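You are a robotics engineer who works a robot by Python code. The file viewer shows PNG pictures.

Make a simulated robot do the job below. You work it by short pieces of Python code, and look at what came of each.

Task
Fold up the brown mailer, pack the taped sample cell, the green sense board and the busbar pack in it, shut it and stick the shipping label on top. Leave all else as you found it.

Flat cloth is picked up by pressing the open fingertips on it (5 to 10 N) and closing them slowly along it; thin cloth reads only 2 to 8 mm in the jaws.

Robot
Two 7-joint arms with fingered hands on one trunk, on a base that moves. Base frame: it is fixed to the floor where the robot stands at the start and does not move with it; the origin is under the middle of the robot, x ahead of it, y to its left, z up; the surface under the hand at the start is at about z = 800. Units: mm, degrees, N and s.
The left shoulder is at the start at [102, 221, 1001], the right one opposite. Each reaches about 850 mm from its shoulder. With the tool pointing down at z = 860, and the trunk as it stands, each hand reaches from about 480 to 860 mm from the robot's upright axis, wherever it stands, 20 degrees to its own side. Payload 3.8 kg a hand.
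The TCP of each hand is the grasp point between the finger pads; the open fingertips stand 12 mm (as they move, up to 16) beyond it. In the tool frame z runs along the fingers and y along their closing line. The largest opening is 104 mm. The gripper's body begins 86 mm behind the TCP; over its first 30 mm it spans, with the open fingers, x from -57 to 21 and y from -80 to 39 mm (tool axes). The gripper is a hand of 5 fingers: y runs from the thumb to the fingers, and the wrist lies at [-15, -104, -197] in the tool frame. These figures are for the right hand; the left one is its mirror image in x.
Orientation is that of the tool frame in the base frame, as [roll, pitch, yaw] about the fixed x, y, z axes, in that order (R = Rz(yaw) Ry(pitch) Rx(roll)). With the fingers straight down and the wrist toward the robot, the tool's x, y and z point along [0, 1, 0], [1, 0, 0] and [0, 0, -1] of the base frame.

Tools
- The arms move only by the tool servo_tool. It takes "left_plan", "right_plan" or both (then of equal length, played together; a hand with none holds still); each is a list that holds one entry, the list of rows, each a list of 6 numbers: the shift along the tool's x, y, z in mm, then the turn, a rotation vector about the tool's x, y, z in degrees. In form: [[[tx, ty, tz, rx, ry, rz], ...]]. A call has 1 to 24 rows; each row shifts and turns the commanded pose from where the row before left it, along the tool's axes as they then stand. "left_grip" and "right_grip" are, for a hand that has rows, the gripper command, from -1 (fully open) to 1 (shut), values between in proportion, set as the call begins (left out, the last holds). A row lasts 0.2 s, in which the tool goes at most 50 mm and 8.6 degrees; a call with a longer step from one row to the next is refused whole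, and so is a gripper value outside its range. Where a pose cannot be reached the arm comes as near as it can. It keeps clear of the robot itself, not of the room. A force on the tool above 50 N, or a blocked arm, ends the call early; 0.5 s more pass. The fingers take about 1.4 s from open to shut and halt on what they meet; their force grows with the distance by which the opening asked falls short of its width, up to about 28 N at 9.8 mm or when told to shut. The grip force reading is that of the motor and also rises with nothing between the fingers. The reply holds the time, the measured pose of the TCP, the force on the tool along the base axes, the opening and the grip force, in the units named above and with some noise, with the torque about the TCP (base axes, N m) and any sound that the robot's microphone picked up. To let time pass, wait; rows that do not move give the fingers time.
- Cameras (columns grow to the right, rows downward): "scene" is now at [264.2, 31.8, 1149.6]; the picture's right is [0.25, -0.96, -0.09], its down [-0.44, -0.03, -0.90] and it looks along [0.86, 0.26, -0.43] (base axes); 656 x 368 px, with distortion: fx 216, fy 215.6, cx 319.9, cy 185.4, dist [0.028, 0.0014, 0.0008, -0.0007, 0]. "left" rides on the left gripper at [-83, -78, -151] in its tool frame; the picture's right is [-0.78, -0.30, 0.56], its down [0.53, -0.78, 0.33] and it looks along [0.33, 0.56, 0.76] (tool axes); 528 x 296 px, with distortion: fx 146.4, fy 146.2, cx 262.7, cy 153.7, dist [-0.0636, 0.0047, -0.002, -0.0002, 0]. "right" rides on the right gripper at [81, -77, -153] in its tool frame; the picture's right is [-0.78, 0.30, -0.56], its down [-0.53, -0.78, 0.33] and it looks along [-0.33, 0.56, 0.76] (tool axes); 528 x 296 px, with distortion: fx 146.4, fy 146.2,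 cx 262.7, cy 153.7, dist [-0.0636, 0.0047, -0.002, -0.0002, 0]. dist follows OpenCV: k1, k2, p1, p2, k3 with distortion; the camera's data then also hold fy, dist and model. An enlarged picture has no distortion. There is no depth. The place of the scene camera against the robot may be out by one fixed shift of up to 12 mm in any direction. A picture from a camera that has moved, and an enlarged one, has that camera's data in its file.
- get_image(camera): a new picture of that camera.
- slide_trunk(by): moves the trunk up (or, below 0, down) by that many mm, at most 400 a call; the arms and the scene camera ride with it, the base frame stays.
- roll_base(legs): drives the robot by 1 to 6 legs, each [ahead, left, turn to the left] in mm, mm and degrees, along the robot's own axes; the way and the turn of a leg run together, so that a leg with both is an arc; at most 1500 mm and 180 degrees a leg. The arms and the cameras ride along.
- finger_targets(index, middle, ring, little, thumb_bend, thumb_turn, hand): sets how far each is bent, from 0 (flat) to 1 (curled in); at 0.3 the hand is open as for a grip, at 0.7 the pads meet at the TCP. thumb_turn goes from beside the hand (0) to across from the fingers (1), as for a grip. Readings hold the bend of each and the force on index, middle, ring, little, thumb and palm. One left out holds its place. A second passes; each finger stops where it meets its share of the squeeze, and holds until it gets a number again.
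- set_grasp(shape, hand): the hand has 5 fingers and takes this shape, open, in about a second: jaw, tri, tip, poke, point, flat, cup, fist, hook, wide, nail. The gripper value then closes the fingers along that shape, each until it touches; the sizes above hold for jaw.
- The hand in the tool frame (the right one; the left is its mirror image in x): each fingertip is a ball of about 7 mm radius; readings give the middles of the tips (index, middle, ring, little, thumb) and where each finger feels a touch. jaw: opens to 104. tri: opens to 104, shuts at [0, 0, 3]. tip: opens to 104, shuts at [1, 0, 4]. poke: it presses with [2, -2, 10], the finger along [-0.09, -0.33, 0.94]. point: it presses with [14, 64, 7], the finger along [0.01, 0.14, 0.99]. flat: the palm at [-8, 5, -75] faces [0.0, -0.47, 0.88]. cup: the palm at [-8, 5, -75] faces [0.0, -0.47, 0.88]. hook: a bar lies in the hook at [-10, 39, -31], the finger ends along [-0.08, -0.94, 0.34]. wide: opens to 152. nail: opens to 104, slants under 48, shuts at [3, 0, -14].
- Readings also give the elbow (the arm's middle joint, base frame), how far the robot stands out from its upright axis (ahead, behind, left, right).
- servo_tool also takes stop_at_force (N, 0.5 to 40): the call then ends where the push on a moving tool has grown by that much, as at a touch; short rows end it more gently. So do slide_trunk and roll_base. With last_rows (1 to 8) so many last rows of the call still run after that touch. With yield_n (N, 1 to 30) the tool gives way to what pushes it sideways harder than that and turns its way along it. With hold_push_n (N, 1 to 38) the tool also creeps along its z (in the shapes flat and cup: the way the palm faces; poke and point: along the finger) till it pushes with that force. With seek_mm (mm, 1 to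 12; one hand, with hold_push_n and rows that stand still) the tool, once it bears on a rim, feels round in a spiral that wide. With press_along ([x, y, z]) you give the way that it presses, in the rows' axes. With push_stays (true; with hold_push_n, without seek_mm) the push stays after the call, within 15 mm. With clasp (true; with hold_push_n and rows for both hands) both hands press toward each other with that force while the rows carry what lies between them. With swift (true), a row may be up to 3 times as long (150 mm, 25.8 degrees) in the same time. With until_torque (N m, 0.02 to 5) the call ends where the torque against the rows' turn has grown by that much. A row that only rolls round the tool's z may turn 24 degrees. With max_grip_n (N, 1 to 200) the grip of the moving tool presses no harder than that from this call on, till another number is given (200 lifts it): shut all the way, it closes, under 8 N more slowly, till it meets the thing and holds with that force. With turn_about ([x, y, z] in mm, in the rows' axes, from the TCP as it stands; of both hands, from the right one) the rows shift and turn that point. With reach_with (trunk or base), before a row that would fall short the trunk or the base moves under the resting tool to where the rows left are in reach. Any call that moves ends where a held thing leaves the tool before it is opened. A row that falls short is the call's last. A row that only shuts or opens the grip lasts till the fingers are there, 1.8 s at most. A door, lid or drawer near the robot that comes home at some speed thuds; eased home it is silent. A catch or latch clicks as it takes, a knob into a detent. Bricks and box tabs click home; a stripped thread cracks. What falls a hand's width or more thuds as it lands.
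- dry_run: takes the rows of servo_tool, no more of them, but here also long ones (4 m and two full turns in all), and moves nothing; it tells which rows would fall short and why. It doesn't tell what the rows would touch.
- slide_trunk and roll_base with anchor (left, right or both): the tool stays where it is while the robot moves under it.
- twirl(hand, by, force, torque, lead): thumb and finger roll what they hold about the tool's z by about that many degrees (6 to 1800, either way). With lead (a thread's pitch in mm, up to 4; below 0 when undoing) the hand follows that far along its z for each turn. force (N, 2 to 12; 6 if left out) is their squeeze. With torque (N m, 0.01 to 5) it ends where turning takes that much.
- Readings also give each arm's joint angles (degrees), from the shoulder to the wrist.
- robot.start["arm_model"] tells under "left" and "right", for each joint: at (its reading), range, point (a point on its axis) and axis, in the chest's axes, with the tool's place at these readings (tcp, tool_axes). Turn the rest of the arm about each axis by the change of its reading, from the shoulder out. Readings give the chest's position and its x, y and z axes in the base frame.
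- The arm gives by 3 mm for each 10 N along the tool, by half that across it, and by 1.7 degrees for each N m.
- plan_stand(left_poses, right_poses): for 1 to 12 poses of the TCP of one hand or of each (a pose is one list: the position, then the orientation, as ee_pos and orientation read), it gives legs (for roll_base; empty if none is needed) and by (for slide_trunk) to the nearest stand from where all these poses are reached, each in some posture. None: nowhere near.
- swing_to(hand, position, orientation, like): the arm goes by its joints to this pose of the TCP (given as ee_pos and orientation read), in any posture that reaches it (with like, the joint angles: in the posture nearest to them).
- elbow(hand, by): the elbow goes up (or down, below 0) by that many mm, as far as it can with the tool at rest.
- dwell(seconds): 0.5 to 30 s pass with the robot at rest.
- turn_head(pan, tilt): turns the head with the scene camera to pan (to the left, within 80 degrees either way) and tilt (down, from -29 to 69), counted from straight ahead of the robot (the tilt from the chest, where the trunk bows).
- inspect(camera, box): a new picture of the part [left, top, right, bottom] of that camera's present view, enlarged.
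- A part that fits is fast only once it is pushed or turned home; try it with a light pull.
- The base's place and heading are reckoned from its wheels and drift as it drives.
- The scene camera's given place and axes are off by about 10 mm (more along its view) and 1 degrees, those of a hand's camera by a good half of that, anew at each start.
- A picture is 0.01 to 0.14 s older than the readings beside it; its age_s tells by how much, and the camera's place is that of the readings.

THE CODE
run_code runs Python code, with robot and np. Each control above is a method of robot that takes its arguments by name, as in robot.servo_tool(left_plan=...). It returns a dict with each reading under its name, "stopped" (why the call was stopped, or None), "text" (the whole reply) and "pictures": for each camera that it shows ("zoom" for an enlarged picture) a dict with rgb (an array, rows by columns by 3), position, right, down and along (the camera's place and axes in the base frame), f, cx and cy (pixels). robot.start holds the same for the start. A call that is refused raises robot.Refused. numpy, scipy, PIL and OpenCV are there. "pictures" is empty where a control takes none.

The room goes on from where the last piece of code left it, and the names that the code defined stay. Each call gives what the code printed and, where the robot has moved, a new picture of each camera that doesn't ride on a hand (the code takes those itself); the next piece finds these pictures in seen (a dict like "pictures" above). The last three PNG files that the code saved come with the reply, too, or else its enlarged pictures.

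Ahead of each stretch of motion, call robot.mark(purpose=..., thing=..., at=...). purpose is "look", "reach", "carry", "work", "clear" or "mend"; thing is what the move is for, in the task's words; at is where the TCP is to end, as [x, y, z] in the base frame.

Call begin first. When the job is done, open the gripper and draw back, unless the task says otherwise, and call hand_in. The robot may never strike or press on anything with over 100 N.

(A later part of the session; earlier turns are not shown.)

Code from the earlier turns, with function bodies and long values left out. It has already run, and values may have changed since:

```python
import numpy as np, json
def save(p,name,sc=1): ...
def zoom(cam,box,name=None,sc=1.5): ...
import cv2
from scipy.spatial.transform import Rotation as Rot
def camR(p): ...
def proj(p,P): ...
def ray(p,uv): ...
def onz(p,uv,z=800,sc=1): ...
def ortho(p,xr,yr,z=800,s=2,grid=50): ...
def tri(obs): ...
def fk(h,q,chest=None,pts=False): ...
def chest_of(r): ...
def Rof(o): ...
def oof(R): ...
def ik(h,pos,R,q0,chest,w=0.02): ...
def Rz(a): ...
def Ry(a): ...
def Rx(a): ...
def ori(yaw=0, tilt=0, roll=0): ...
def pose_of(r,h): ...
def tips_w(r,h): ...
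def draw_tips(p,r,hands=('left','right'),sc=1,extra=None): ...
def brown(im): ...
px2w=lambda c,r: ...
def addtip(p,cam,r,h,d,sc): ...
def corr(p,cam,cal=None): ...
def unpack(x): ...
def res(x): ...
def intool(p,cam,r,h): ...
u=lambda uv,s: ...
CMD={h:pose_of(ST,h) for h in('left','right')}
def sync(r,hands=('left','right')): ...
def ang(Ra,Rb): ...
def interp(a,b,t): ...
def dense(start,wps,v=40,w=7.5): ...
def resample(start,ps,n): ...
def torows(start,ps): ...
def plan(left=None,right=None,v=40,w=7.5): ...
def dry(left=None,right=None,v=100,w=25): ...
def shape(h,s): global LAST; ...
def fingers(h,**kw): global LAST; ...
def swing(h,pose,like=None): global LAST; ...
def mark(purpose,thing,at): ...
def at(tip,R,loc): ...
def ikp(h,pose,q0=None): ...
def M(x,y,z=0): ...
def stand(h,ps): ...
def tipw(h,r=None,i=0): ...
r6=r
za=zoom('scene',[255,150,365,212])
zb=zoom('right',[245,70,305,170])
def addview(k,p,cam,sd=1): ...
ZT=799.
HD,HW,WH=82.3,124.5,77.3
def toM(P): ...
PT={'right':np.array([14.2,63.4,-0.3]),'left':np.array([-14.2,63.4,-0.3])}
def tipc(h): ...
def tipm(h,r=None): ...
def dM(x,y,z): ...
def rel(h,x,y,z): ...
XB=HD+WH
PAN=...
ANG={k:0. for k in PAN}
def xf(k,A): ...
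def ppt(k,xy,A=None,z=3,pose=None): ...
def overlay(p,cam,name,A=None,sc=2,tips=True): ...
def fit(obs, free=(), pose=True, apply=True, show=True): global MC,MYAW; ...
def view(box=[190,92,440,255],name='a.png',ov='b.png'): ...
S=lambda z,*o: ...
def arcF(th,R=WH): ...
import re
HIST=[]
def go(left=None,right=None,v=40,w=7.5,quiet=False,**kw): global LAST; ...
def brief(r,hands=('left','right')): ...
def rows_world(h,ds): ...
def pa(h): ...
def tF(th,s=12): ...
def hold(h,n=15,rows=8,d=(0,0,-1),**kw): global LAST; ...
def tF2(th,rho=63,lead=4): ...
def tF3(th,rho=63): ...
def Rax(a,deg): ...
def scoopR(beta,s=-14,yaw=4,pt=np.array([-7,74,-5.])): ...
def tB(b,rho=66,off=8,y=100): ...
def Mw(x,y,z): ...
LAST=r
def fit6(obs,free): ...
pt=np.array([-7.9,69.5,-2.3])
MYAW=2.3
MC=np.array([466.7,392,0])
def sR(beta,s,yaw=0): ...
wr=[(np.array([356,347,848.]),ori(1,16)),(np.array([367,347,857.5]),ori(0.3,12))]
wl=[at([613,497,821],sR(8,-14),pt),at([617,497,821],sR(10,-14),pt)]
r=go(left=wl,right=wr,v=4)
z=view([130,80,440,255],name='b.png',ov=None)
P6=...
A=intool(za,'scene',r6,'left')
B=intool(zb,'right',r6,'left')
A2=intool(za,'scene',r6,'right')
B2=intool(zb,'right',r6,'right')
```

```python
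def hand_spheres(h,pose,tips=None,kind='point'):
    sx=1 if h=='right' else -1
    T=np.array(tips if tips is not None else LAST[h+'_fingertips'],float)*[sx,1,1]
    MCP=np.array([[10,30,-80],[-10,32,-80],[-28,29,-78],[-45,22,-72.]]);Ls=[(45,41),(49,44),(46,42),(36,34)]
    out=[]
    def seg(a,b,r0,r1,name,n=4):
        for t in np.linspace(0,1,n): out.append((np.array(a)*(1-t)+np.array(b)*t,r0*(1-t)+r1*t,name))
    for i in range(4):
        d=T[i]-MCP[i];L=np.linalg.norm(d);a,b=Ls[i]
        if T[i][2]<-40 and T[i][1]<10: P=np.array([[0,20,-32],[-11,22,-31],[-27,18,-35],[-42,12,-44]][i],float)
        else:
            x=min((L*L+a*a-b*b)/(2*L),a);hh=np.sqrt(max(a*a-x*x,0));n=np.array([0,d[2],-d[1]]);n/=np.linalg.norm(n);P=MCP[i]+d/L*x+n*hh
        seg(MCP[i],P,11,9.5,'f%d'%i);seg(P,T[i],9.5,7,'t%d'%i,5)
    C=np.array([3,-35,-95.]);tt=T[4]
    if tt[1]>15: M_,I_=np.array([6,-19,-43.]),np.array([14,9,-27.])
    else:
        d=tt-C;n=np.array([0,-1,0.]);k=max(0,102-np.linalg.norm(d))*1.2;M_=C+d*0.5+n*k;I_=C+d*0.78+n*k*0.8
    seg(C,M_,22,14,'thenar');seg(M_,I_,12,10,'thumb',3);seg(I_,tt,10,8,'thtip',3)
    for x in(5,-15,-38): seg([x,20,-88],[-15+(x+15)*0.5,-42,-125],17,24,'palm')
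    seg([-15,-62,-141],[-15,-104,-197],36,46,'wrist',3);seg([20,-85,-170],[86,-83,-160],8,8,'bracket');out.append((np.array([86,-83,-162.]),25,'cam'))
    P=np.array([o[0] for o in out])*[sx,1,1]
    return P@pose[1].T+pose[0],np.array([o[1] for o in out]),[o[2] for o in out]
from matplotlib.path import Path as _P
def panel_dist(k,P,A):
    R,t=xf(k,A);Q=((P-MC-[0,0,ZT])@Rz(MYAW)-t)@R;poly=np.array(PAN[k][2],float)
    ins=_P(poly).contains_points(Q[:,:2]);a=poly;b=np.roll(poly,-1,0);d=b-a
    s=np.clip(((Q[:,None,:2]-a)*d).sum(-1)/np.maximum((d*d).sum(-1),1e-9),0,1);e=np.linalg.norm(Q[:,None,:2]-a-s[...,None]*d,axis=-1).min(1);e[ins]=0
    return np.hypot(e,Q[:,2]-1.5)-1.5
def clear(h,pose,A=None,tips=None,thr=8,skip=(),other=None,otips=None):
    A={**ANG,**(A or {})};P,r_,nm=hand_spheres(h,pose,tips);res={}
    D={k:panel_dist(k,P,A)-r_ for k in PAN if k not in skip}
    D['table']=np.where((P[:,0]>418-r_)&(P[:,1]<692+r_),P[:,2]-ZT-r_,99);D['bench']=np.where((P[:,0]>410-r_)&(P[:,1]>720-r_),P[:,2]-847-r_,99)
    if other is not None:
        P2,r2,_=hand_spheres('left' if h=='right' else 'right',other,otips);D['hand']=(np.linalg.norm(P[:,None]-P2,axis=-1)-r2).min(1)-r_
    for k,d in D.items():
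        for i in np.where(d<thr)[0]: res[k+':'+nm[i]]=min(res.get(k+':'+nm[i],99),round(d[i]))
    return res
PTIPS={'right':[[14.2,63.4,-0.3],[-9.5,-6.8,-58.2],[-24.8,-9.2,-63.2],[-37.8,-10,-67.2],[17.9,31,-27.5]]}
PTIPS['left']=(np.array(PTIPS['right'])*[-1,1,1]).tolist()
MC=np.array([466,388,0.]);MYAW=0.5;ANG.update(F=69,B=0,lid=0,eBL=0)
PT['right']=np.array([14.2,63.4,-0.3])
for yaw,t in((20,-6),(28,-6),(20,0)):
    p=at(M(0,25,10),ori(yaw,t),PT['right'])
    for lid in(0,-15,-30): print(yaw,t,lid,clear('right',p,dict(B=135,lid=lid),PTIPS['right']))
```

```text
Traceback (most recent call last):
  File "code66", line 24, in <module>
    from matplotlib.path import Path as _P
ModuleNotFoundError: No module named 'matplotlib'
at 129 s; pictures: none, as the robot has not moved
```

```python
def panel_dist(k,P,A):
    R,t=xf(k,A);Q=((P-MC-[0,0,ZT])@Rz(MYAW)-t)@R;poly=np.array(PAN[k][2],np.float32)
    e=np.array([max(0,-cv2.pointPolygonTest(poly,(float(q[0]),float(q[1])),True)) for q in Q])
    return np.hypot(e,Q[:,2]-1.5)-1.5
def clear(h,pose,A=None,tips=None,thr=8,skip=(),other=None,otips=None):
    A={**ANG,**(A or {})};P,r_,nm=hand_spheres(h,pose,tips);res={}
    D={k:panel_dist(k,P,A)-r_ for k in PAN if k not in skip}
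    D['table']=np.where((P[:,0]>418-r_)&(P[:,1]<692+r_),P[:,2]-ZT-r_,99);D['bench']=np.where((P[:,0]>410-r_)&(P[:,1]>720-r_),P[:,2]-847-r_,99)
    if other is not None:
        P2,r2,_=hand_spheres('left' if h=='right' else 'right',other,otips);D['hand']=(np.linalg.norm(P[:,None]-P2,axis=-1)-r2).min(1)-r_
    for k,d in D.items():
        for i in np.where(d<thr)[0]: res[k+':'+nm[i]]=min(res.get(k+':'+nm[i],99),round(d[i]))
    return res
PTIPS={'right':[[14.2,63.4,-0.3],[-9.5,-6.8,-58.2],[-24.8,-9.2,-63.2],[-37.8,-10,-67.2],[17.9,31,-27.5]]}
PTIPS['left']=(np.array(PTIPS['right'])*[-1,1,1]).tolist()
MC=np.array([466,388,0.]);MYAW=0.5;ANG.update(F=69,B=0,lid=0,eBL=0)
PT['right']=np.array([14.2,63.4,-0.3])
for yaw,t in((20,-6),(28,-6),(20,0)):
    p=at(M(0,25,10),ori(yaw,t),PT['right'])
    for lid in(0,-15,-30): print(yaw,t,lid,clear('right',p,dict(B=135,lid=lid),PTIPS['right']))
for b in(15,30,60,90,115,135):
    p=at(M(*tB(b,68,8,98)),sR(b+4,-14,2),pt);print(b,clear('left',p,dict(B=b,lid=0 if b<120 else -20),other=at(M(0,25,10),ori(22,-4),PT['right']),otips=PTIPS['right'],thr=4))
```

```text
20 -6 0 {'base:t0': 0, 'lid:f0': -3, 'lid:f1': -9, 'lid:f2': -10, 'lid:f3': -5, 'lid:palm': -20, 'lid:wrist': -27, 'tuck:palm': -2, 'tuck:wrist': -41, 'tuck:bracket': 0, 'tuck:cam': 4, 'table:t0': 3}
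20 -6 -15 {'base:t0': 0, 'lid:f1': 5, 'lid:f2': 3, 'lid:f3': 7, 'lid:palm': -5, 'tuck:wrist': 4, 'table:t0': 3}
20 -6 -30 {'base:t0': 0, 'table:t0': 3}
28 -6 0 {'base:t0': 0, 'lid:f0': -5, 'lid:f1': -12, 'lid:f2': -10, 'lid:f3': -12, 'lid:thenar': 6, 'lid:palm': -25, 'lid:wrist': -34, 'tuck:palm': 1, 'tuck:wrist': -36, 'tuck:bracket': -4, 'tuck:cam': 5, 'table:t0': 3}
28 -6 -15 {'base:t0': 0, 'lid:f1': 1, 'lid:f2': -3, 'lid:f3': -1, 'lid:palm': -12, 'lid:wrist': 6, 'tuck:wrist': -7, 'table:t0': 3}
28 -6 -30 {'base:t0': 0, 'lid:palm': 2, 'table:t0': 3}
20 0 0 {'base:t0': 0, 'lid:f0': 5, 'lid:f1': -1, 'lid:f2': -2, 'lid:f3': 3, 'lid:palm': -12, 'lid:wrist': -8, 'tuck:wrist': -30, 'table:t0': 3}
20 0 -15 {'base:t0': 0, 'lid:palm': 5, 'table:t0': 3}
20 0 -30 {'base:t0': 0, 'table:t0': 3}
15 {'B:t0': -2, 'B:t1': 3, 'B:t2': 4, 'lid:t0': 2, 'eBL:f0': -9, 'eBL:t0': -9, 'eBL:f1': -11, 'eBL:t1': 1, 'eBL:f2': -9, 'eBL:t2': 1, 'eBL:f3': -10, 'eBL:t3': 1, 'eBL:palm': -2, 'dL:f0': 3, 'dL:t0': 1, 'table:t0': -1, 'table:f1': -6, 'table:t1': -6, 'table:f2': -10, 'table:t2': -11, 'table:f3': -14, 'table:t3': -20}
30 {'B:t0': -1, 'B:t1': 4, 'lid:t0': 1, 'eBL:f0': -5, 'eBL:t0': -5, 'eBL:f1': -11, 'eBL:t1': 3, 'eBL:f2': -11, 'eBL:t2': 2, 'eBL:f3': -8, 'eBL:t3': 2, 'eBL:palm': -4, 'dL:f0': -1, 'dL:t0': -1, 'table:f2': 2, 'table:t2': -1, 'table:f3': -5, 'table:t3': -12}
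60 {'B:t0': 3, 'B:t1': 4, 'lid:t0': 3, 'eBL:t0': 3, 'eBL:f1': 3, 'eBL:f2': -5, 'eBL:f3': -10, 'eBL:palm': -9, 'dL:f0': -1, 'dL:t0': 0}
90 {'B:t1': 3}
115 {'B:t1': 3, 'dL:thumb': -4, 'dL:thtip': -7}
135 {'B:t1': 3}
at 129 s; pictures: none, as the robot has not moved
```

```python
wr=[(np.array([368.5,346,858.]),ori(4.5,12))]
wl=[at([626,497,826],sR(16,-14),pt)]
mark('work','brown mailer front wall',wr[-1][0])
r=go(left=wl,right=wr,v=3,w=1.5,quiet=True)
mark('clear','brown mailer front wall',[395,365,925])
c=CMD['right']
r=go(right=[c,c,c],right_grip=0.0,quiet=True)
r=go(right=[(c[0]+[-2,0,22],c[1]),(np.array([385,360,922.]),ori(15,2))],v=15,right_grip=-0.6,quiet=True)
shape('right','point')
z=view([130,80,440,255],name='b.png',ov=None);print(tips_w(LAST,'left'),LAST['left_finger forces'])
```

```text
right point [[13.8, 63.8, 0.3], [-9.7, -7.2, -55.5], [-25.2, -10.0, -59.2], [-36.6, -9.2, -62.0], [19.5, 32.5, -26.1]] [0.28, 0.98, 0.98, 0.96, 1.0, 0.59]
[[624.31 497.85 824.72]
 [607.53 495.47 816.65]
 [592.02 503.11 812.39]
 [573.69 529.92 807.64]
 [714.33 593.32 935.22]] [0.8, 0.0, 0.1, 1.7, 0.0, 0.1]
at 137 s; pictures: scene, b.png
```

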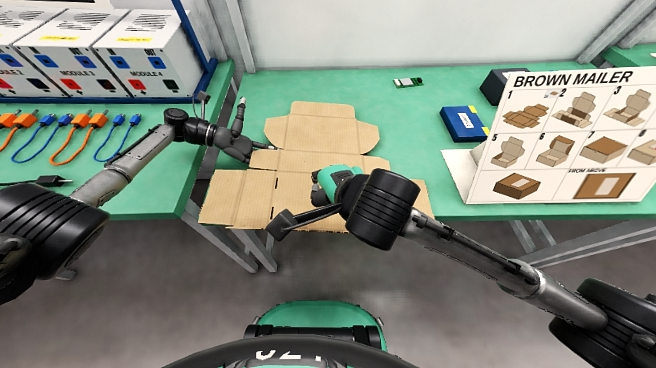

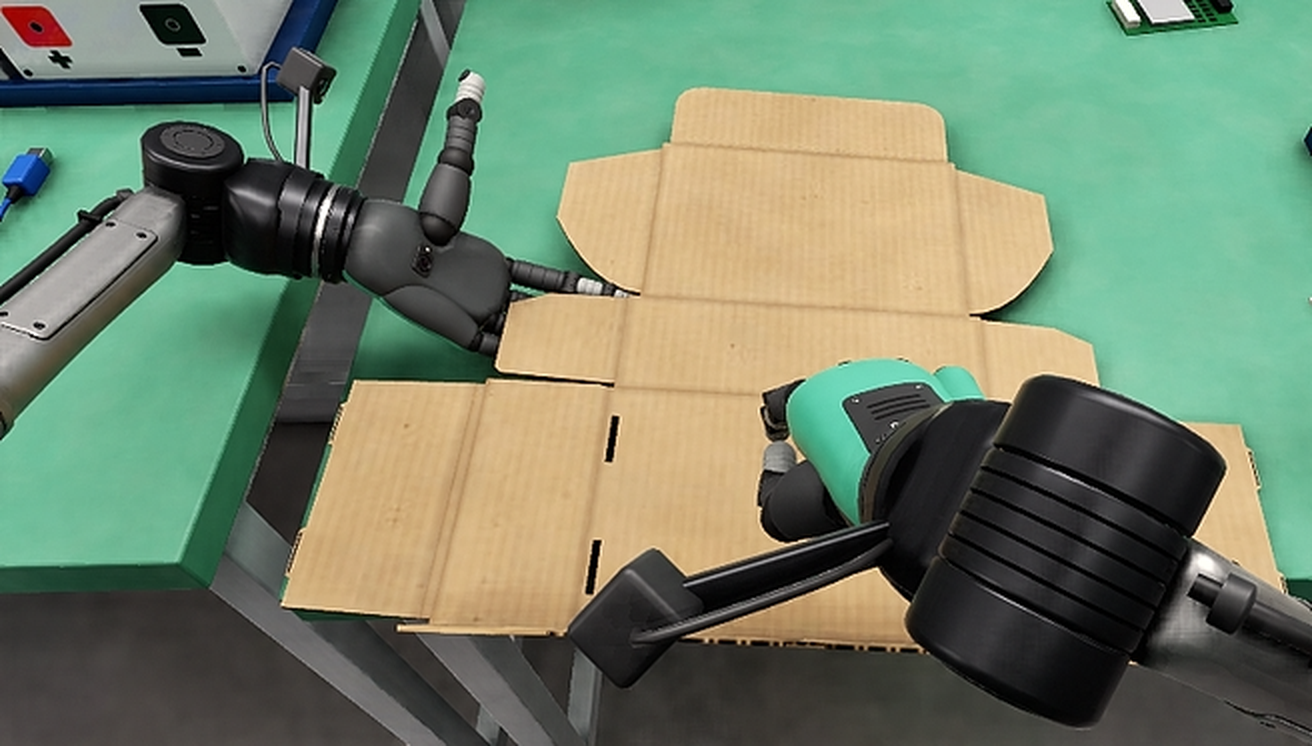

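```python
x6,P6=fit6(S(z,('IL',(76.3,286.5),(355,381)),('IL',(-76.3,286.5),(281,607)),('IR',(76.3,-286.5),(1240,425)),('base',(60,119),(615,417)),('base',(-60,119),(591,594)),('eBL',(XB-17,200),(514,304)),('eBR',(XB-17,-200),(1094,345)),('dL',(XB+128,183),(570,165)),('dR',(XB+128,-183),(1046,196)),('dL',(XB+69,183),(556,218)),('dR',(XB+69,-183),(1054,249)),('eFL',(-XB+17,200),(397,628))),('F','B','lid','eBL'))
for k,xy in[('eBL',(HD+3,200)),('eBL',(XB-17,200)),('B',(HD,122)),('B',(XB,122)),('IL',(76.3,286.5)),('base',(0,0))]: print(k,xy,P6(k,xy))
```

```text
[460.  376.9 817.7  -1.3   2.6   3.8  68.1  -3.5   2.6   4.2] [-0.1 -0.4 -0.3  0.8 -0.4  1.1  1.4 -0.9  0.  -0.1 -1.8  0.1  0.  -2.1  0.4 -0.2 -0.7 -1.7  1.7  2.1  0.4  0.9 -0.2 -0. ]
eBL (85.3, 200) [549.03 573.72 843.13]
eBL (142.6, 200) [606.31 572.69 842.28]
B (82.3, 122) [544.48 496.64 832.43]
B (159.6, 122) [621.76 495.25 831.28]
IL (76.3, 286.5) [541.51 660.89 842.93]
base (0, 0) [459.89 376.73 820.69]
at 137 s; pictures: none, as the robot has not moved
```

```python
MC=np.array([461,377,0.]);MYAW=-1.8
sync(LAST)
Rr=ori(25,-8)
wr=[at(M(0,-70,110),Rr,PT['right']),at(M(25,-108,40),Rr,PT['right']),at(M(25,-110,16),Rr,PT['right'])]
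mark('reach','brown mailer base',wr[-1][0])
r=go(right=wr,v=20,quiet=True)
hold('right',14,8)
sync(LAST,['left'])
wl=[at([623,490,832],sR(16,-19,2),pt),at([622,470,836],sR(16,-21,2),pt)]
mark('reach','brown mailer back wall',wl[-1][0])
r=go(left=wl,v=5,w=2)
z=view([130,80,440,255],name='b.png',ov=None);print(tips_w(LAST,'left'),LAST['left_finger forces'])
```

```text
t 141.9 stopped: None
right pos [430.5, 229.7, 817.2] ori [-173.7, -0.2, 115.2] F [-4.1, -3.0, 11.8] T [0.48, -0.6, 0.01] w 0.1 g 0.1 ff [12.1, 0.0, 0.0, 0.0, 0.0, 0.1]
  tip [  23.86 -106.89   11.59] [[12.6, 62.6, 0.4], [-9.9, -7.1, -57.7], [-24.6, -9.0, -62.3], [-37.1, -10.2, -67.2], [18.3, 30.9, -26.5]] [[17.8, 68.5, 4.6], None, None, None, None]
t 144.1 stopped: None
left pos [602.1, 500.0, 895.0] ori [-71.1, 15.3, 174.4] F [4.8, 9.2, 0.4] T [0.54, -0.29, 0.1] w 158.5 g 6.5 ff [6.1, 1.1, 0.9, 0.7, 0.0, 3.7]
  lag left [ 2.5   5.82 -2.74] 1.4 q [47.6, 22.2, -34.9, 36.8, 113.7, -84.5, 58.0] elb [295.6, 706.3, 1040.7] tip [160.93 105.41  33.94] [-7.0, 77.3, -6.2] touch [[-5.8, 63.0, -15.5], [10.3, 70.3, 3.6], [30.6, 69.5, -3.0], [48.6, 17.8, -74.1], None]
  other right [-2.6, -5.2, 14.9] [  25.64 -108.8    12.6 ]
[[626.68 478.32 824.37]
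 [609.21 472.98 823.13]
 [589.18 483.27 818.18]
 [569.9  509.33 806.66]
 [712.22 584.48 932.68]] [6.1, 1.1, 0.9, 0.7, 0.0, 3.7]
at 144 s; pictures: scene, b.png
```

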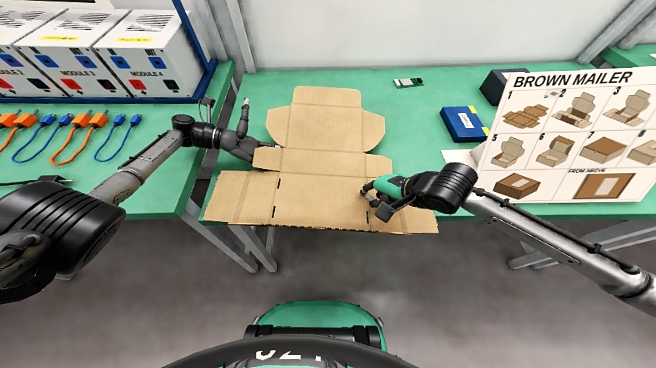

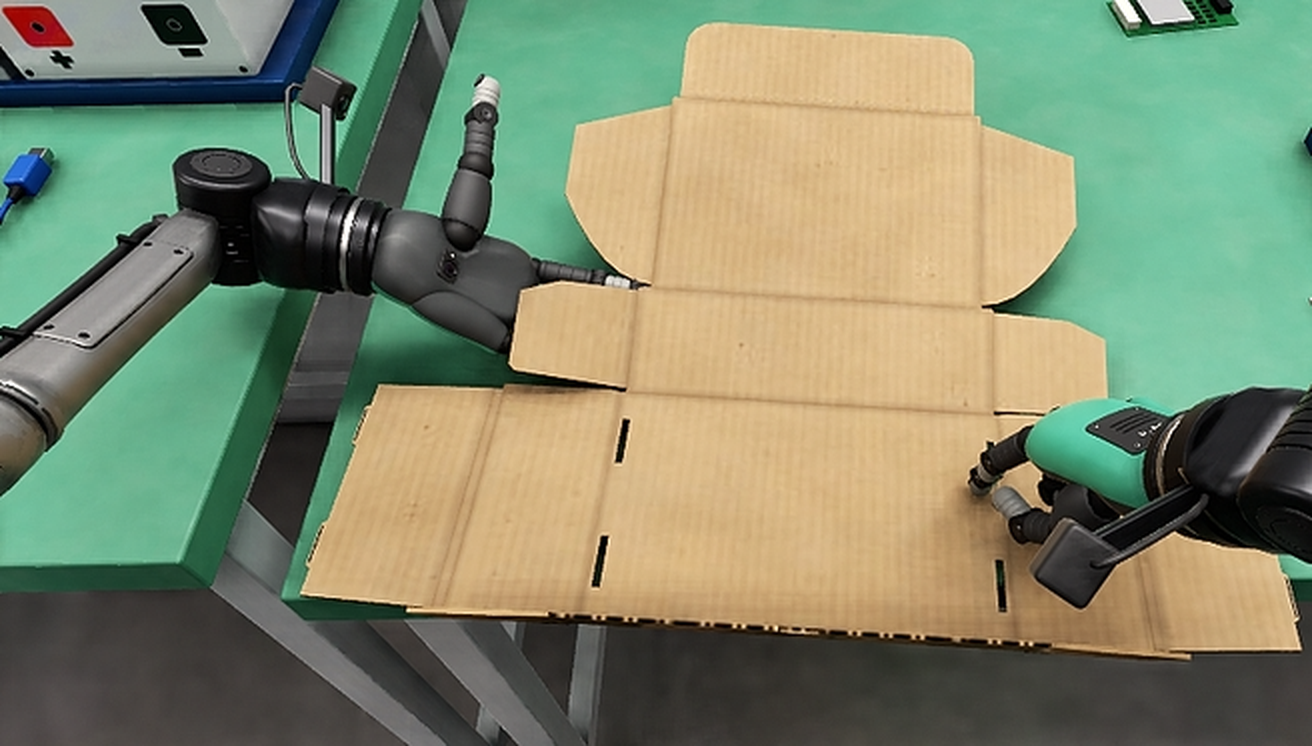

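```python
x6,P6=fit6(S(z,('IL',(76.3,286.5),(379,385)),('IL',(-76.3,286.5),(300,594)),('IR',(-76.3,-286.5),(1300,650)),('base',(60,119),(626,420)),('base',(-60,119),(596,586)),('base',(-60,-119),(1002,611)),('eBL',(XB-17,200),(519,290)),('eBL',(HD+6,200),(509,365)),('eBR',(XB-17,-200),(1106,340)),('dL',(XB+128,183),(576,125)),('dR',(XB+128,-183),(1074,157)),('dL',(XB+69,183),(566,193)),('dR',(XB+69,-183),(1076,225)),('eFL',(-XB+17,200),(405,607)),('eFR',(-XB+17,-200),(1191,659))),('F','B','lid','eBL'))
for k,xy in[('eBL',(HD+3,200)),('eBL',(XB-17,200)),('B',(HD,122)),('B',(XB,122)),('IL',(76.3,286.5)),('base',(0,0))]: print(k,xy,P6(k,xy))
zl=zoom('left',[150,90,370,200],'c.png',2)
```

```text
[466.6 376.8 805.9  -2.8  -0.9   2.2  66.8  19.4  -3.2  16.6] [ 0.6 -0.5 -0.8 -0.2 -2.4  3.1  0.8 -0.4 -0.3 -0.2  0.5 -0.2  0.7 -0.6 -0.3  0.9 -0.3 -1.3  0.   0.2  0.  -0.9 -0.7  1.4  0.6  0.9 -0.1  1.1  0.6 -1.1]
eBL (85.3, 200) [553.7  568.02 837.09]
eBL (142.6, 200) [607.96 564.66 855.22]
B (82.3, 122) [554.29 494.48 812.23]
B (159.6, 122) [627.47 489.95 836.69]
IL (76.3, 286.5) [556.83 658.92 818.8 ]
base (0, 0) [466.63 376.67 808.88]
at 144 s; pictures: c.png
```

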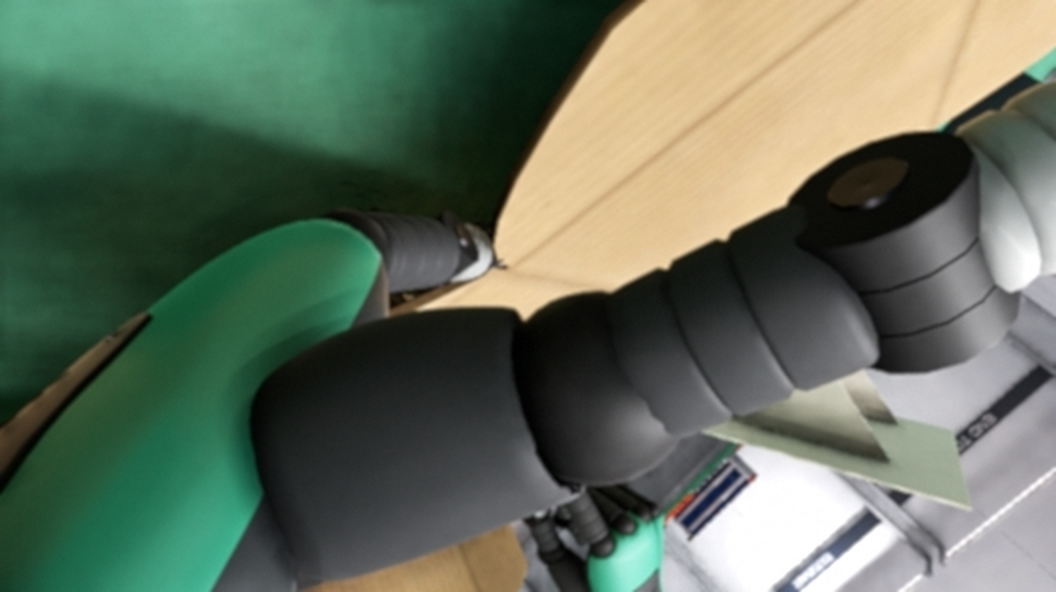

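```python
MC=np.array([466.6,377,0.]);MYAW=-2.8
sync(LAST)
Rr=ori(20,-6)
wr=[at(M(24,-108,32),CMD['right'][1],PT['right']),at(M(4,25,42),Rr,PT['right']),at(M(2,32,24),Rr,PT['right'])]
mark('reach','brown mailer base',wr[-1][0]-[0,0,14])
r=go(right=wr,v=22,quiet=True)
mark('work','brown mailer base',wr[-1][0]-[0,0,14])
hold('right',25,12)
print(LAST['left_contact_force'],tips_w(LAST,'left'),LAST['left_finger forces'])
z=view([130,60,440,255],name='b.png',ov=None)
```

```text
t 148.1 stopped: None
right pos [434.0, 245.4, 814.9] ori [-175.9, -0.9, 114.6] F [-6.6, -6.8, 25.3] T [1.0, -1.36, -0.1] w 96.1 g 0.0 ff [25.6, 0.0, 0.0, 0.0, 0.1, 0.1]
  tip [ 23.47 -91.26  11.89] [[13.4, 63.1, 0.5], [-9.9, -7.1, -57.7], [-24.6, -9.0, -62.3], [-37.1, -10.2, -67.2], [18.3, 30.9, -26.5]] [[15.4, 68.2, 4.4], None, None, None, None]
[2.2, 2.9, -7.9] [[621.8  472.27 831.26]
 [606.84 468.49 824.46]
 [589.54 475.97 819.58]
 [563.21 500.95 809.47]
 [711.71 578.98 933.18]] [1.2, 1.0, 5.7, 0.7, 0.0, 0.0]
at 148 s; pictures: scene, b.png
```

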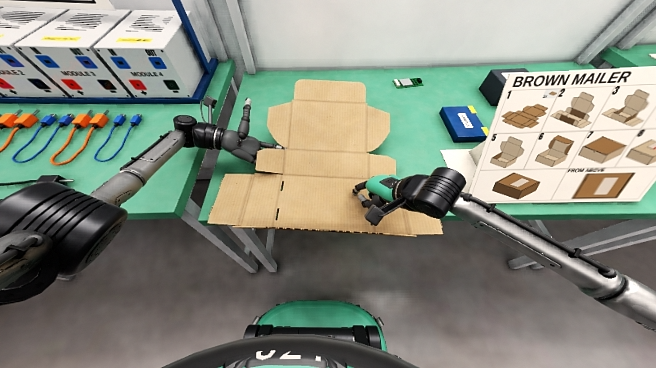

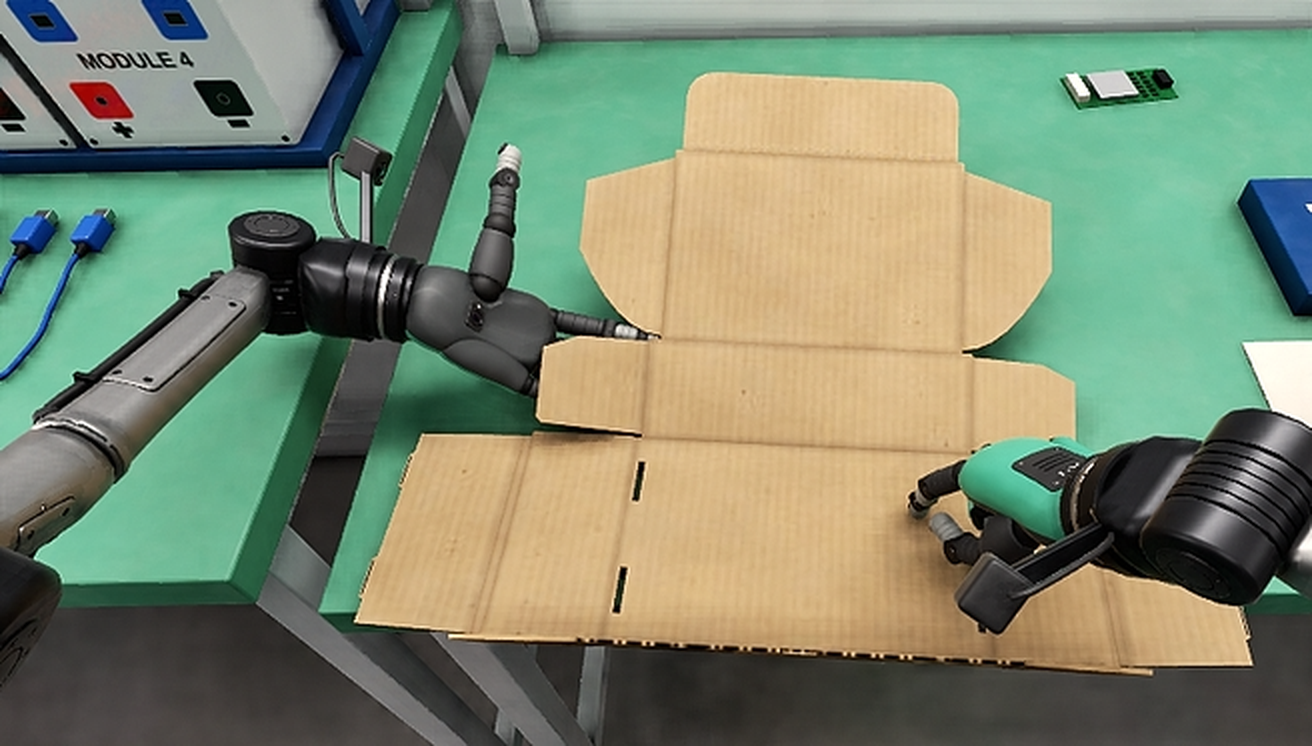

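```python
print(HIST[-2]['text'])
x6,P6=fit6(S(z,('IL',(76.3,286.5),(421,434)),('IL',(-76.3,286.5),(355,622)),('IR',(-76.3,-286.5),(1253,665)),('base',(60,119),(641,462)),('base',(-60,119),(618,611)),('eBL',(XB-17,200),(543,346)),('eBL',(HD+6,200),(536,417)),('eBR',(XB-17,-200),(1074,382)),('dL',(XB+128,183),(587,180)),('dR',(XB+128,-183),(1051,205)),('dL',(XB+69,183),(581,247)),('dR',(XB+69,-183),(1052,271)),('eFL',(-XB+17,200),(447,635)),('eFR',(-XB+17,-200),(1153,674))),('F','B','lid','eBL'))
for k,xy in[('eBL',(HD+3,200)),('eBL',(XB-17,200)),('B',(HD,122)),('B',(XB,122)),('IL',(76.3,286.5)),('base',(0,0))]: print(k,xy,P6(k,xy))
```

```text
clock: 145.2
left_ee_pos: [602.3, 493.4, 897.5]
left_orientation: [-69.9, 15.0, 174.4]
left_contact_force: [0.6, 1.1, -0.8]
left_torque: [-0.02, 0.04, -0.04]
left_width: 158.1
left_gripper_force: 0.1
left_shape: fingers
left_bend: [0.21, 0.2, 0.2, 0.12, 0.14, 0.04]
left_finger forces: [0.6, 0.0, 0.0, 0.0, 0.0, 0.1]
left_fingertips: [[-4.4, 71.7, -4.4], [11.2, 75.6, 1.0], [29.0, 74.2, -4.7], [60.3, 68.5, -27.5], [-107.7, -39.8, -86.6]]
left_touch: [[-6.2, 64.5, -3.7], -, -, -, -]
left_joint angles: [47.5, 21.6, -34.7, 36.6, 114.3, -85.0, 58.1]
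left_elbow: [298.2, 704.9, 1040.0]
right_ee_pos: [430.3, 242.1, 830.3]
right_orientation: [-172.2, -0.4, 114.4]
right_contact_force: [0.0, 0.3, -0.6]
right_torque: [-0.01, 0.01, -0.02]
right_width: 96.1
right_gripper_force: 0.0
right_shape: point
right_bend: [0.29, 1.0, 1.0, 1.0, 0.99, 0.87]
right_finger forces: [0.1, 0.0, 0.0, 0.0, 0.0, 0.1]
right_fingertips: [[13.5, 62.9, 0.6], [-9.9, -7.1, -57.7], [-24.6, -9.0, -62.3], [-37.1, -10.2, -67.2], [18.3, 30.9, -26.5]]
right_joint angles: [16.9, 52.1, -41.4, 124.8, 33.1, -67.5, 29.3]
right_elbow: [147.7, -48.9, 1041.6]
right joints allow a turn about the tool's z of: [70.0, -210.0]
trunk travel left (down, up): [-298.0, 158.0]
robot x, y, heading: [55.9, 399.0, -0.5]
stands out: [670.0, 365.0, 378.0, 518.0]
chest position: [43.1, 392.9, 1227.4]
chest axes: [[0.9977, -0.0069, -0.0674], [0.0069, 1.0, 0.0008], [0.0674, -0.0013, 0.9977]]
head pan, tilt: [0.1, 51.9]
stopped in row 4 (left hand): the held thing left the tool; the commanded pose is now the measured one
[461.8 366.7 803.3  -2.5  -1.    1.4  65.8  25.1  -0.9  17.4] [ 0.8 -1.2 -1.8 -0.6 -2.6  1.7  1.6 -0.4 -0.7  0.2  0.4 -0.3  0.1  0.6  0.6 -1.1 -0.2  0.3  0.1 -2.6 -1.   2.7 -0.4  1.2  0.4  0.8  1.6 -0.7]
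eBL (85.3, 200) [545.39 558.45 832.05]
eBL (142.6, 200) [597.63 555.53 855.4 ]
B (82.3, 122) [548.85 484.83 807.73]
B (159.6, 122) [619.33 480.89 839.23]
IL (76.3, 286.5) [550.84 649.35 812.09]
base (0, 0) [461.84 366.6  806.26]
at 148 s; pictures: none, as the robot has not moved
```

```python
_go=go
def go(left=None,right=None,v=40,w=7.5,quiet=False,**kw):
    # as before, but goes on after a harmless 'left the tool' stop and raises on any other unasked stop
    retry=kw.pop('retry',False)
    P,n=plan(left,right,v,w);r=_go(P.get('left'),P.get('right'),v*1.01,w*1.01,quiet,**kw)
    s=r['stopped']
    if s and quiet: print('STOP',s)
    if s and 'left the tool' in s and retry:
        j=int(re.search(r'row (\d+)',s).group(1))-1
        h0=list(P)[0];j=int(np.argmin([np.linalg.norm(p[0]-CMD[h0][0])+3*ang(p[1],CMD[h0][1]) for p in P[h0]]))
        j=min(j+1,n-1)
        return go(P['left'][j:] if left else None,P['right'][j:] if right else None,v*1.02,min(w*1.02,8.5),quiet,retry=True,**kw)
    if s and 'stop_at_force' not in kw: raise RuntimeError(s)
    return r
MC=np.array([462,367,0.]);MYAW=-2.5
sync(LAST)
Rr=ori(20,-6)
wr=[at(M(23,-84,34),ori(23,-6),PT['right']),at(M(4,28,42),Rr,PT['right']),at(M(1,34,24),Rr,PT['right'])]
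mark('reach','brown mailer base',wr[-1][0]-[0,0,14])
r=go(right=wr,v=22,retry=True)
mark('work','brown mailer base',wr[-1][0]-[0,0,14])
hold('right',25,12)
print(LAST['left_contact_force'],tips_w(LAST,'left'),LAST['left_finger forces'])
z=view([130,60,440,255],name='b.png',ov=None)
```

```text
t 150.6 stopped: None
right pos [410.8, 363.5, 819.2] ori [-172.4, 0.9, 109.5] F [-2.7, -6.7, 17.6] T [0.54, -1.02, -0.32] w 96.1 g 0.0 ff [17.9, 0.1, 0.1, 0.0, 0.0, 0.0]
  lag right [  0.74  -2.5  -10.13] 1.9 q [20.8, 29.7, -54.4, 120.6, 11.7, -82.2, 41.0] elb [177.9, 47.8, 974.1] tip [ 2.03 30.87 11.89] [8.9, 62.5, -0.6] touch [[13.1, 68.6, 5.5], None, None, None, None]
  other left [0.4, 2.4, -5.3] [155.67 109.43  35.84]
t 153.5 stopped: None
right pos [410.0, 362.8, 815.0] ori [-174.1, 0.4, 109.1] F [-3.4, -8.8, 24.4] T [0.8, -1.51, -0.43] w 0.0 g 0.1 ff [25.5, 0.0, 0.0, 0.0, 0.0, 0.0]
  tip [ 1.69 29.92  9.68] [[13.7, 64.2, -0.6], [-9.9, -7.1, -57.7], [-24.6, -9.0, -62.3], [-37.1, -10.2, -67.2], [18.3, 30.9, -26.5]] [[15.4, 69.8, 3.8], None, None, None, None]
[1.5, 2.4, -9.8] [[620.46 473.13 830.18]
 [606.78 468.33 822.09]
 [590.24 476.02 817.66]
 [559.1  505.18 808.05]
 [711.46 579.87 932.14]] [1.5, 0.0, 4.6, 2.9, 0.0, 0.1]
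at 154 s; pictures: scene, b.png
```

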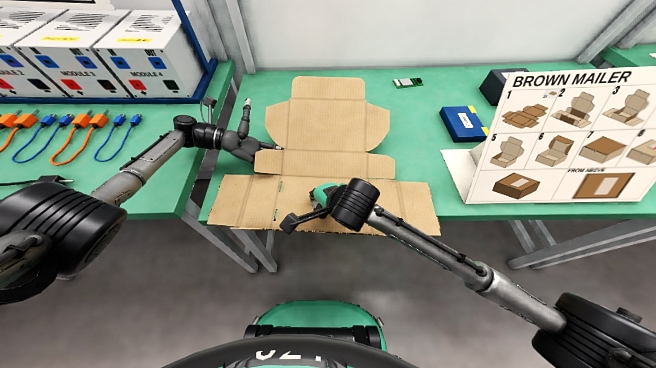

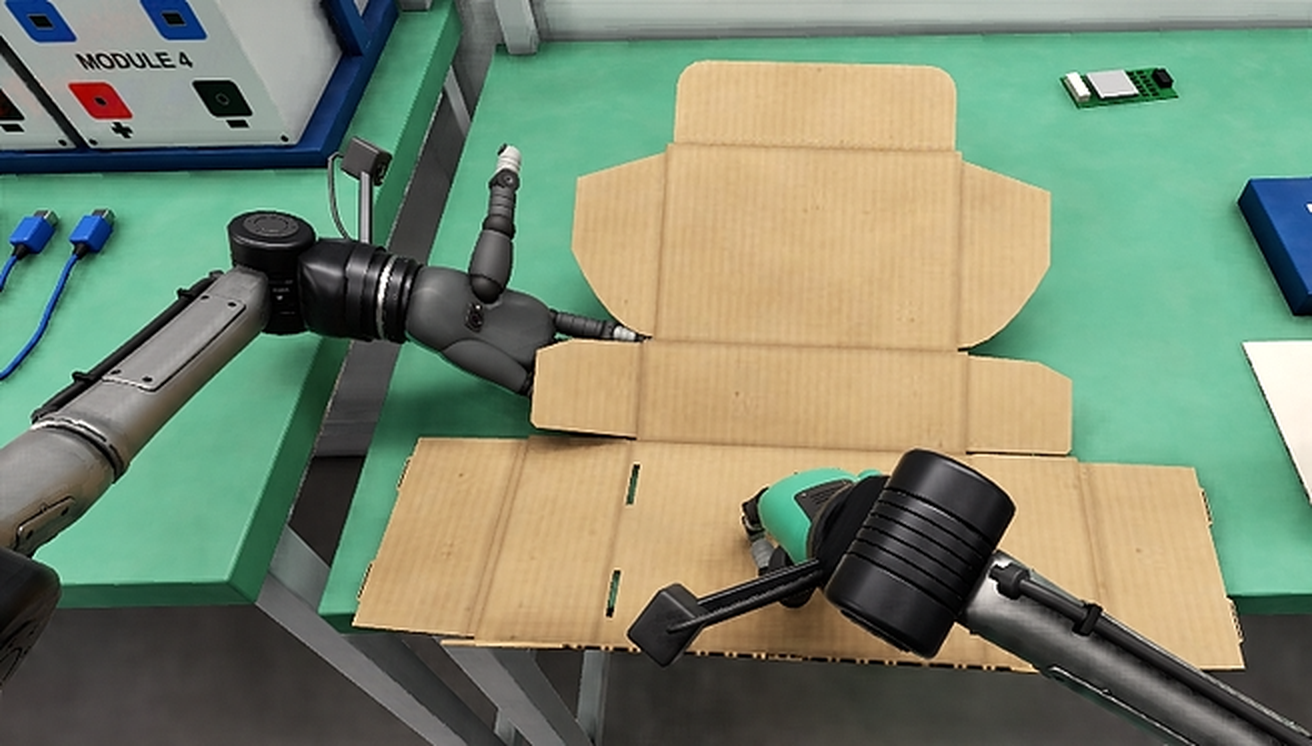

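```python
def est_cmd(h):
    p,R=pose_of(LAST,h);F=np.array(LAST[h+'_contact_force']);T=np.array(LAST[h+'_torque'])
    CMD[h]=(p-np.array([0.2,0.2,0.5])*F,Rot.from_rotvec(-np.radians(1.9)*T).as_matrix()@R)
def fsync():
    for h in('left','right'):
        if np.linalg.norm(LAST[h+'_contact_force'])<1.5: CMD[h]=pose_of(LAST,h)
ANG.update(F=66,B=27,lid=0,eBL=12)
fit(S(z,('IL',(76.3,286.5),(418,438)),('IL',(-76.3,286.5),(354,626)),('IR',(-76.3,-286.5),(1243,668)),('IR',(76.3,-286.5),(1194,467)),('base',(60,119),(636,464)),('base',(-60,119),(611,615)),('eBL',(XB-17,200),(537,350)),('eBR',(XB-17,-200),(1071,380)),('dL',(XB+128,183),(577,178)),('dR',(XB+128,-183),(1050,192)),('dL',(XB+69,183),(572,246)),('dR',(XB+69,-183),(1050,264))),free=('B','lid','eBL'))
print(toM(tips_w(LAST,'left')),tipm('right'))
def Bpose(b):
    rho=np.interp(b,[30,60,135],[76,72,70]);y=np.interp(b,[30,45,80,135],[106,104,96,92]);off=np.interp(b,[30,60,110,135],[6,3,3,5])
    roll=np.interp(b,[28,40,60,135],[22,40,66,139]);s=np.interp(b,[30,60,135],[-21,-19,-17]);yaw=np.interp(b,[30,90,135],[3,-2,0])
    return at(M(*tB(b,rho,off,y)),sR(roll,s,yaw),pt)
hp=pose_of(LAST,'right')
for b in(30,40,60,75,90,105,120,135):
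    p=Bpose(b);print(b,clear('left',p,dict(B=b,eBL=0,lid=0 if b<120 else -18),other=hp,thr=3));ikp('left',p)
```

```text
pose [462.9 371.2  -2.9] {'B': np.float64(29.2), 'lid': np.float64(-2.6), 'eBL': np.float64(22.1)} res [ 2.9  0.  -0.3 -0.2 -0.3 -0.1 -2.9  1.1  1.6  0.5  0.  -0.3 -0.1 -0.1  0.5 -2.   0.  -0.1  0.1 -0.6 -0.5  3.6 -0.3  1.1]
[[152.2  109.82  31.18]
 [138.78 104.33  23.09]
 [121.87 111.18  18.66]
 [ 89.29 138.72   9.05]
 [237.66 221.05 133.14]] [ 0.81 25.72  9.68]
30 {'B:t0': -3, 'B:t1': -2, 'B:t2': -2, 'lid:t0': -1, 'eBL:f0': -4, 'eBL:t0': -5, 'eBL:f1': -11, 'eBL:t1': -6, 'eBL:f2': -10, 'eBL:t2': -3, 'eBL:f3': -10, 'eBL:t3': -5, 'eBL:palm': -6, 'AL:t3': -1, 'dL:f0': 3, 'dL:t0': -1, 'table:f3': -4, 'table:t3': -7}
left [589. 495. 891.] q [ 48.  21. -35.  35. 114. -86.  48.] err 0.0 0.0 elb [ 293.  702. 1041.] wr [598. 717. 917.]
40 {'B:t0': -3, 'B:t1': -1, 'B:t2': 1, 'lid:t0': -2, 'eBL:f0': -2, 'eBL:t0': -4, 'eBL:f1': -8, 'eBL:t1': -4, 'eBL:f2': -10, 'eBL:t2': 0, 'eBL:f3': -8, 'eBL:t3': 1, 'eBL:palm': -6, 'dL:f0': 0, 'dL:t0': -2, 'table:f3': -1, 'table:t3': -8}
left [571. 497. 894.] q [ 46.  23. -34.  40. 112. -87.  35.] err 0.0 0.0 elb [ 286.  711. 1038.] wr [596. 717. 926.]
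60 {'B:t0': -4, 'B:t1': 0, 'B:t2': 3, 'lid:t0': -2, 'eBL:f0': 2, 'eBL:t0': -3, 'eBL:f1': -1, 'eBL:t1': 0, 'eBL:f2': -3, 'eBL:f3': -12, 'eBL:palm': -7, 'dL:f0': -4, 'dL:t0': -4, 'table:t3': -3}
left [538. 503. 892.] q [ 43.  26. -34.  49. 110. -87.  14.] err 0.0 0.0 elb [ 273.  726. 1032.] wr [590. 715. 943.]
75 {'B:t0': -3, 'B:t1': 0, 'lid:t0': -1, 'eBL:t0': 0, 'eBL:f3': -2, 'eBL:palm': 2, 'dL:f0': 0, 'dL:t0': -1}
left [520. 507. 887.] q [ 41.  28. -33.  54. 108. -88.   2.] err 0.0 0.0 elb [ 264.  734. 1028.] wr [583. 712. 951.]
90 {'B:t0': -3, 'B:t1': 0, 'lid:t0': 0, 'dL:t0': 1}
left [505. 512. 878.] q [ 39.  29. -33.  58. 107. -88. -11.] err 0.0 0.0 elb [ 256.  741. 1025.] wr [576. 710. 955.]
105 {'B:t0': -3, 'B:t1': -1, 'lid:t0': 1}
left [491. 516. 864.] q [ 35.  31. -31.  64. 106. -85. -23.] err 0.0 0.0 elb [ 240.  750. 1018.] wr [560. 708. 956.]
120 {'B:t0': -3, 'B:t1': -1}
left [482. 520. 848.] q [ 32.  32. -30.  69. 104. -83. -36.] err 0.0 0.0 elb [ 226.  757. 1013.] wr [546. 706. 954.]
135 {'B:t0': -1, 'B:t1': 0}
left [478. 522. 831.] q [ 29.  33. -30.  72. 103. -81. -50.] err 0.0 0.0 elb [ 214.  761. 1008.] wr [533. 704. 949.]
at 154 s; pictures: none, as the robot has not moved
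```

```python
def Bpose(b):
    rho=np.interp(b,[30,45,70,135],[79,82,76,70]);y=np.interp(b,[30,45,80,135],[108,106,96,92]);off=np.interp(b,[30,60,110,135],[7,5,3,5])
    roll=np.interp(b,[30,40,60,80,135],[18,27,55,82,139]);s=np.interp(b,[30,60,135],[-20,-18,-17]);yaw=np.interp(b,[30,90,135],[3,-2,0])
    return at(M(*tB(b,rho,off,y)),sR(roll,s,yaw),pt)
for b in(32,40,50,60,70,80): print(b,{k:v for k,v in clear('left',Bpose(b),dict(B=b,eBL=0,lid=0),thr=3).items() if k[0] not in 'ed'})
sync(LAST,['left'])
wp=[Bpose(b) for b in(32,36,42,48,54,60,66,73,80)]
mark('work','brown mailer back wall',wp[-1][0])
r=go(left=wp,v=9,retry=True)
z=view([130,30,470,255],name='b.png',ov=None);print(toM(tips_w(LAST,'left')))
```

```text
32 {'B:t0': -2, 'B:t1': -3, 'B:t2': -5, 'lid:t0': -1, 'AL:t3': 2, 'table:t3': 3}
40 {'B:t0': -3, 'B:t1': -4, 'B:t2': -6, 'lid:t0': -2}
50 {'B:t0': -2, 'B:t1': -3, 'B:t2': -4, 'lid:t0': -2}
60 {'B:t0': -2, 'B:t1': -1, 'B:t2': -2, 'lid:t0': -2}
70 {'B:t0': -2, 'B:t1': 0, 'B:t2': 0, 'lid:t0': -2}
80 {'B:t0': -2, 'B:t1': 0, 'B:t2': 2, 'lid:t0': -1}
t 157.3 stopped: None
left pos [518.8, 504.3, 898.8] ori [-120.5, 65.4, 106.0] F [4.1, 0.5, -0.4] T [0.02, -0.1, 0.21] w 158.8 g 1.6 ff [2.3, 1.7, 0.0, 0.0, 0.0, 0.1]
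  lag left [ 2.66 -2.28  7.36] 0.9 q [39.6, 27.9, -30.9, 58.0, 106.7, -87.6, 3.5] elb [259.9, 736.1, 1024.6] tip [102.7   94.25  82.54] [-5.4, 74.2, -5.1] touch [[-5.4, 70.0, -1.3], [11.2, 71.9, 5.6], None, None, None]
  other right [0.0, -6.1, 24.4] [ 1.64 28.76  9.89]
[[107.68  94.53  79.17]
 [102.39  96.11  61.62]
 [103.21 108.15  47.57]
 [103.84 147.67  19.61]
 [ 92.04 178.32 230.3 ]]
at 157 s; pictures: scene, b.png
```

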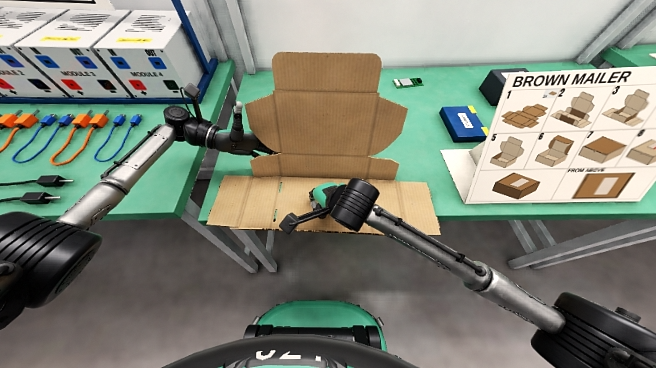

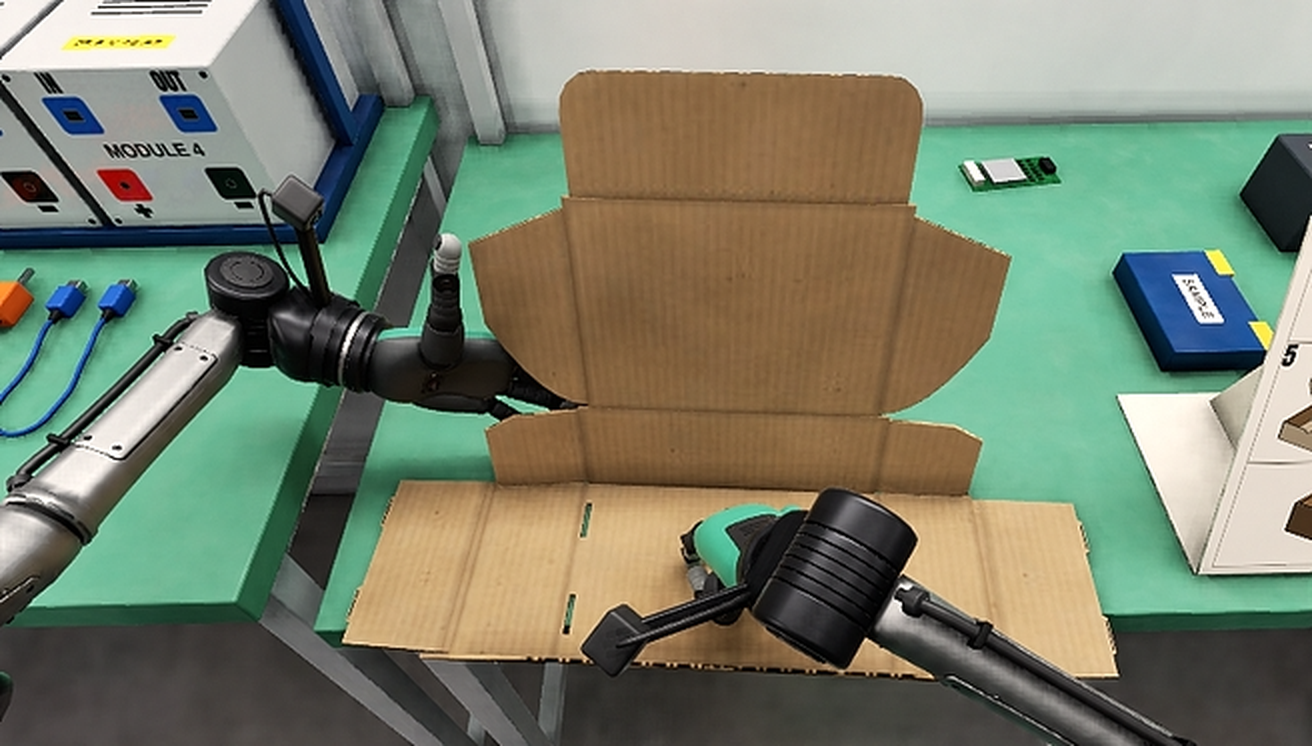

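```python
est_cmd('left')
wp=[Bpose(b) for b in(85,92,99,106,113,120,126,131)]
mark('work','brown mailer back wall',wp[-1][0])
r=go(left=wp,v=9,retry=True)
z=view([130,30,470,290],name='b.png',ov=None);print(toM(tips_w(LAST,'left')))
zl=robot.get_image(camera='left')['pictures']['left'];save(zl,'a.png',2)
zr=robot.get_image(camera='right')['pictures']['right'];save(zr,'c.png',2)
```

```text
t 160.7 stopped: None
left pos [477.9, 521.7, 838.6] ori [163.9, 40.1, 19.3] F [1.3, -0.7, 3.1] T [-0.15, -0.08, 0.15] w 158.1 g 1.7 ff [0.8, 3.0, 0.0, 0.0, 0.0, 0.0]
  lag left [-0.18  0.2   2.68] 0.7 q [29.0, 32.7, -28.4, 72.0, 102.7, -81.9, -45.7] elb [214.9, 759.3, 1005.0] tip [39.58 92.81 61.12] [-4.8, 73.2, -5.0] touch [[-6.2, 69.2, 0.6], [11.2, 70.5, 6.8], None, None, None]
  other right [-1.6, -4.1, 24.3] [ 0.26 27.71  9.67]
[[ 44.99  91.99  61.89]
 [ 54.    91.67  44.8 ]
 [ 69.87 100.96  40.33]
 [103.   134.08  28.13]
 [-49.41 195.16 164.17]]
at 161 s; pictures: scene, b.png, a.png, c.png
```

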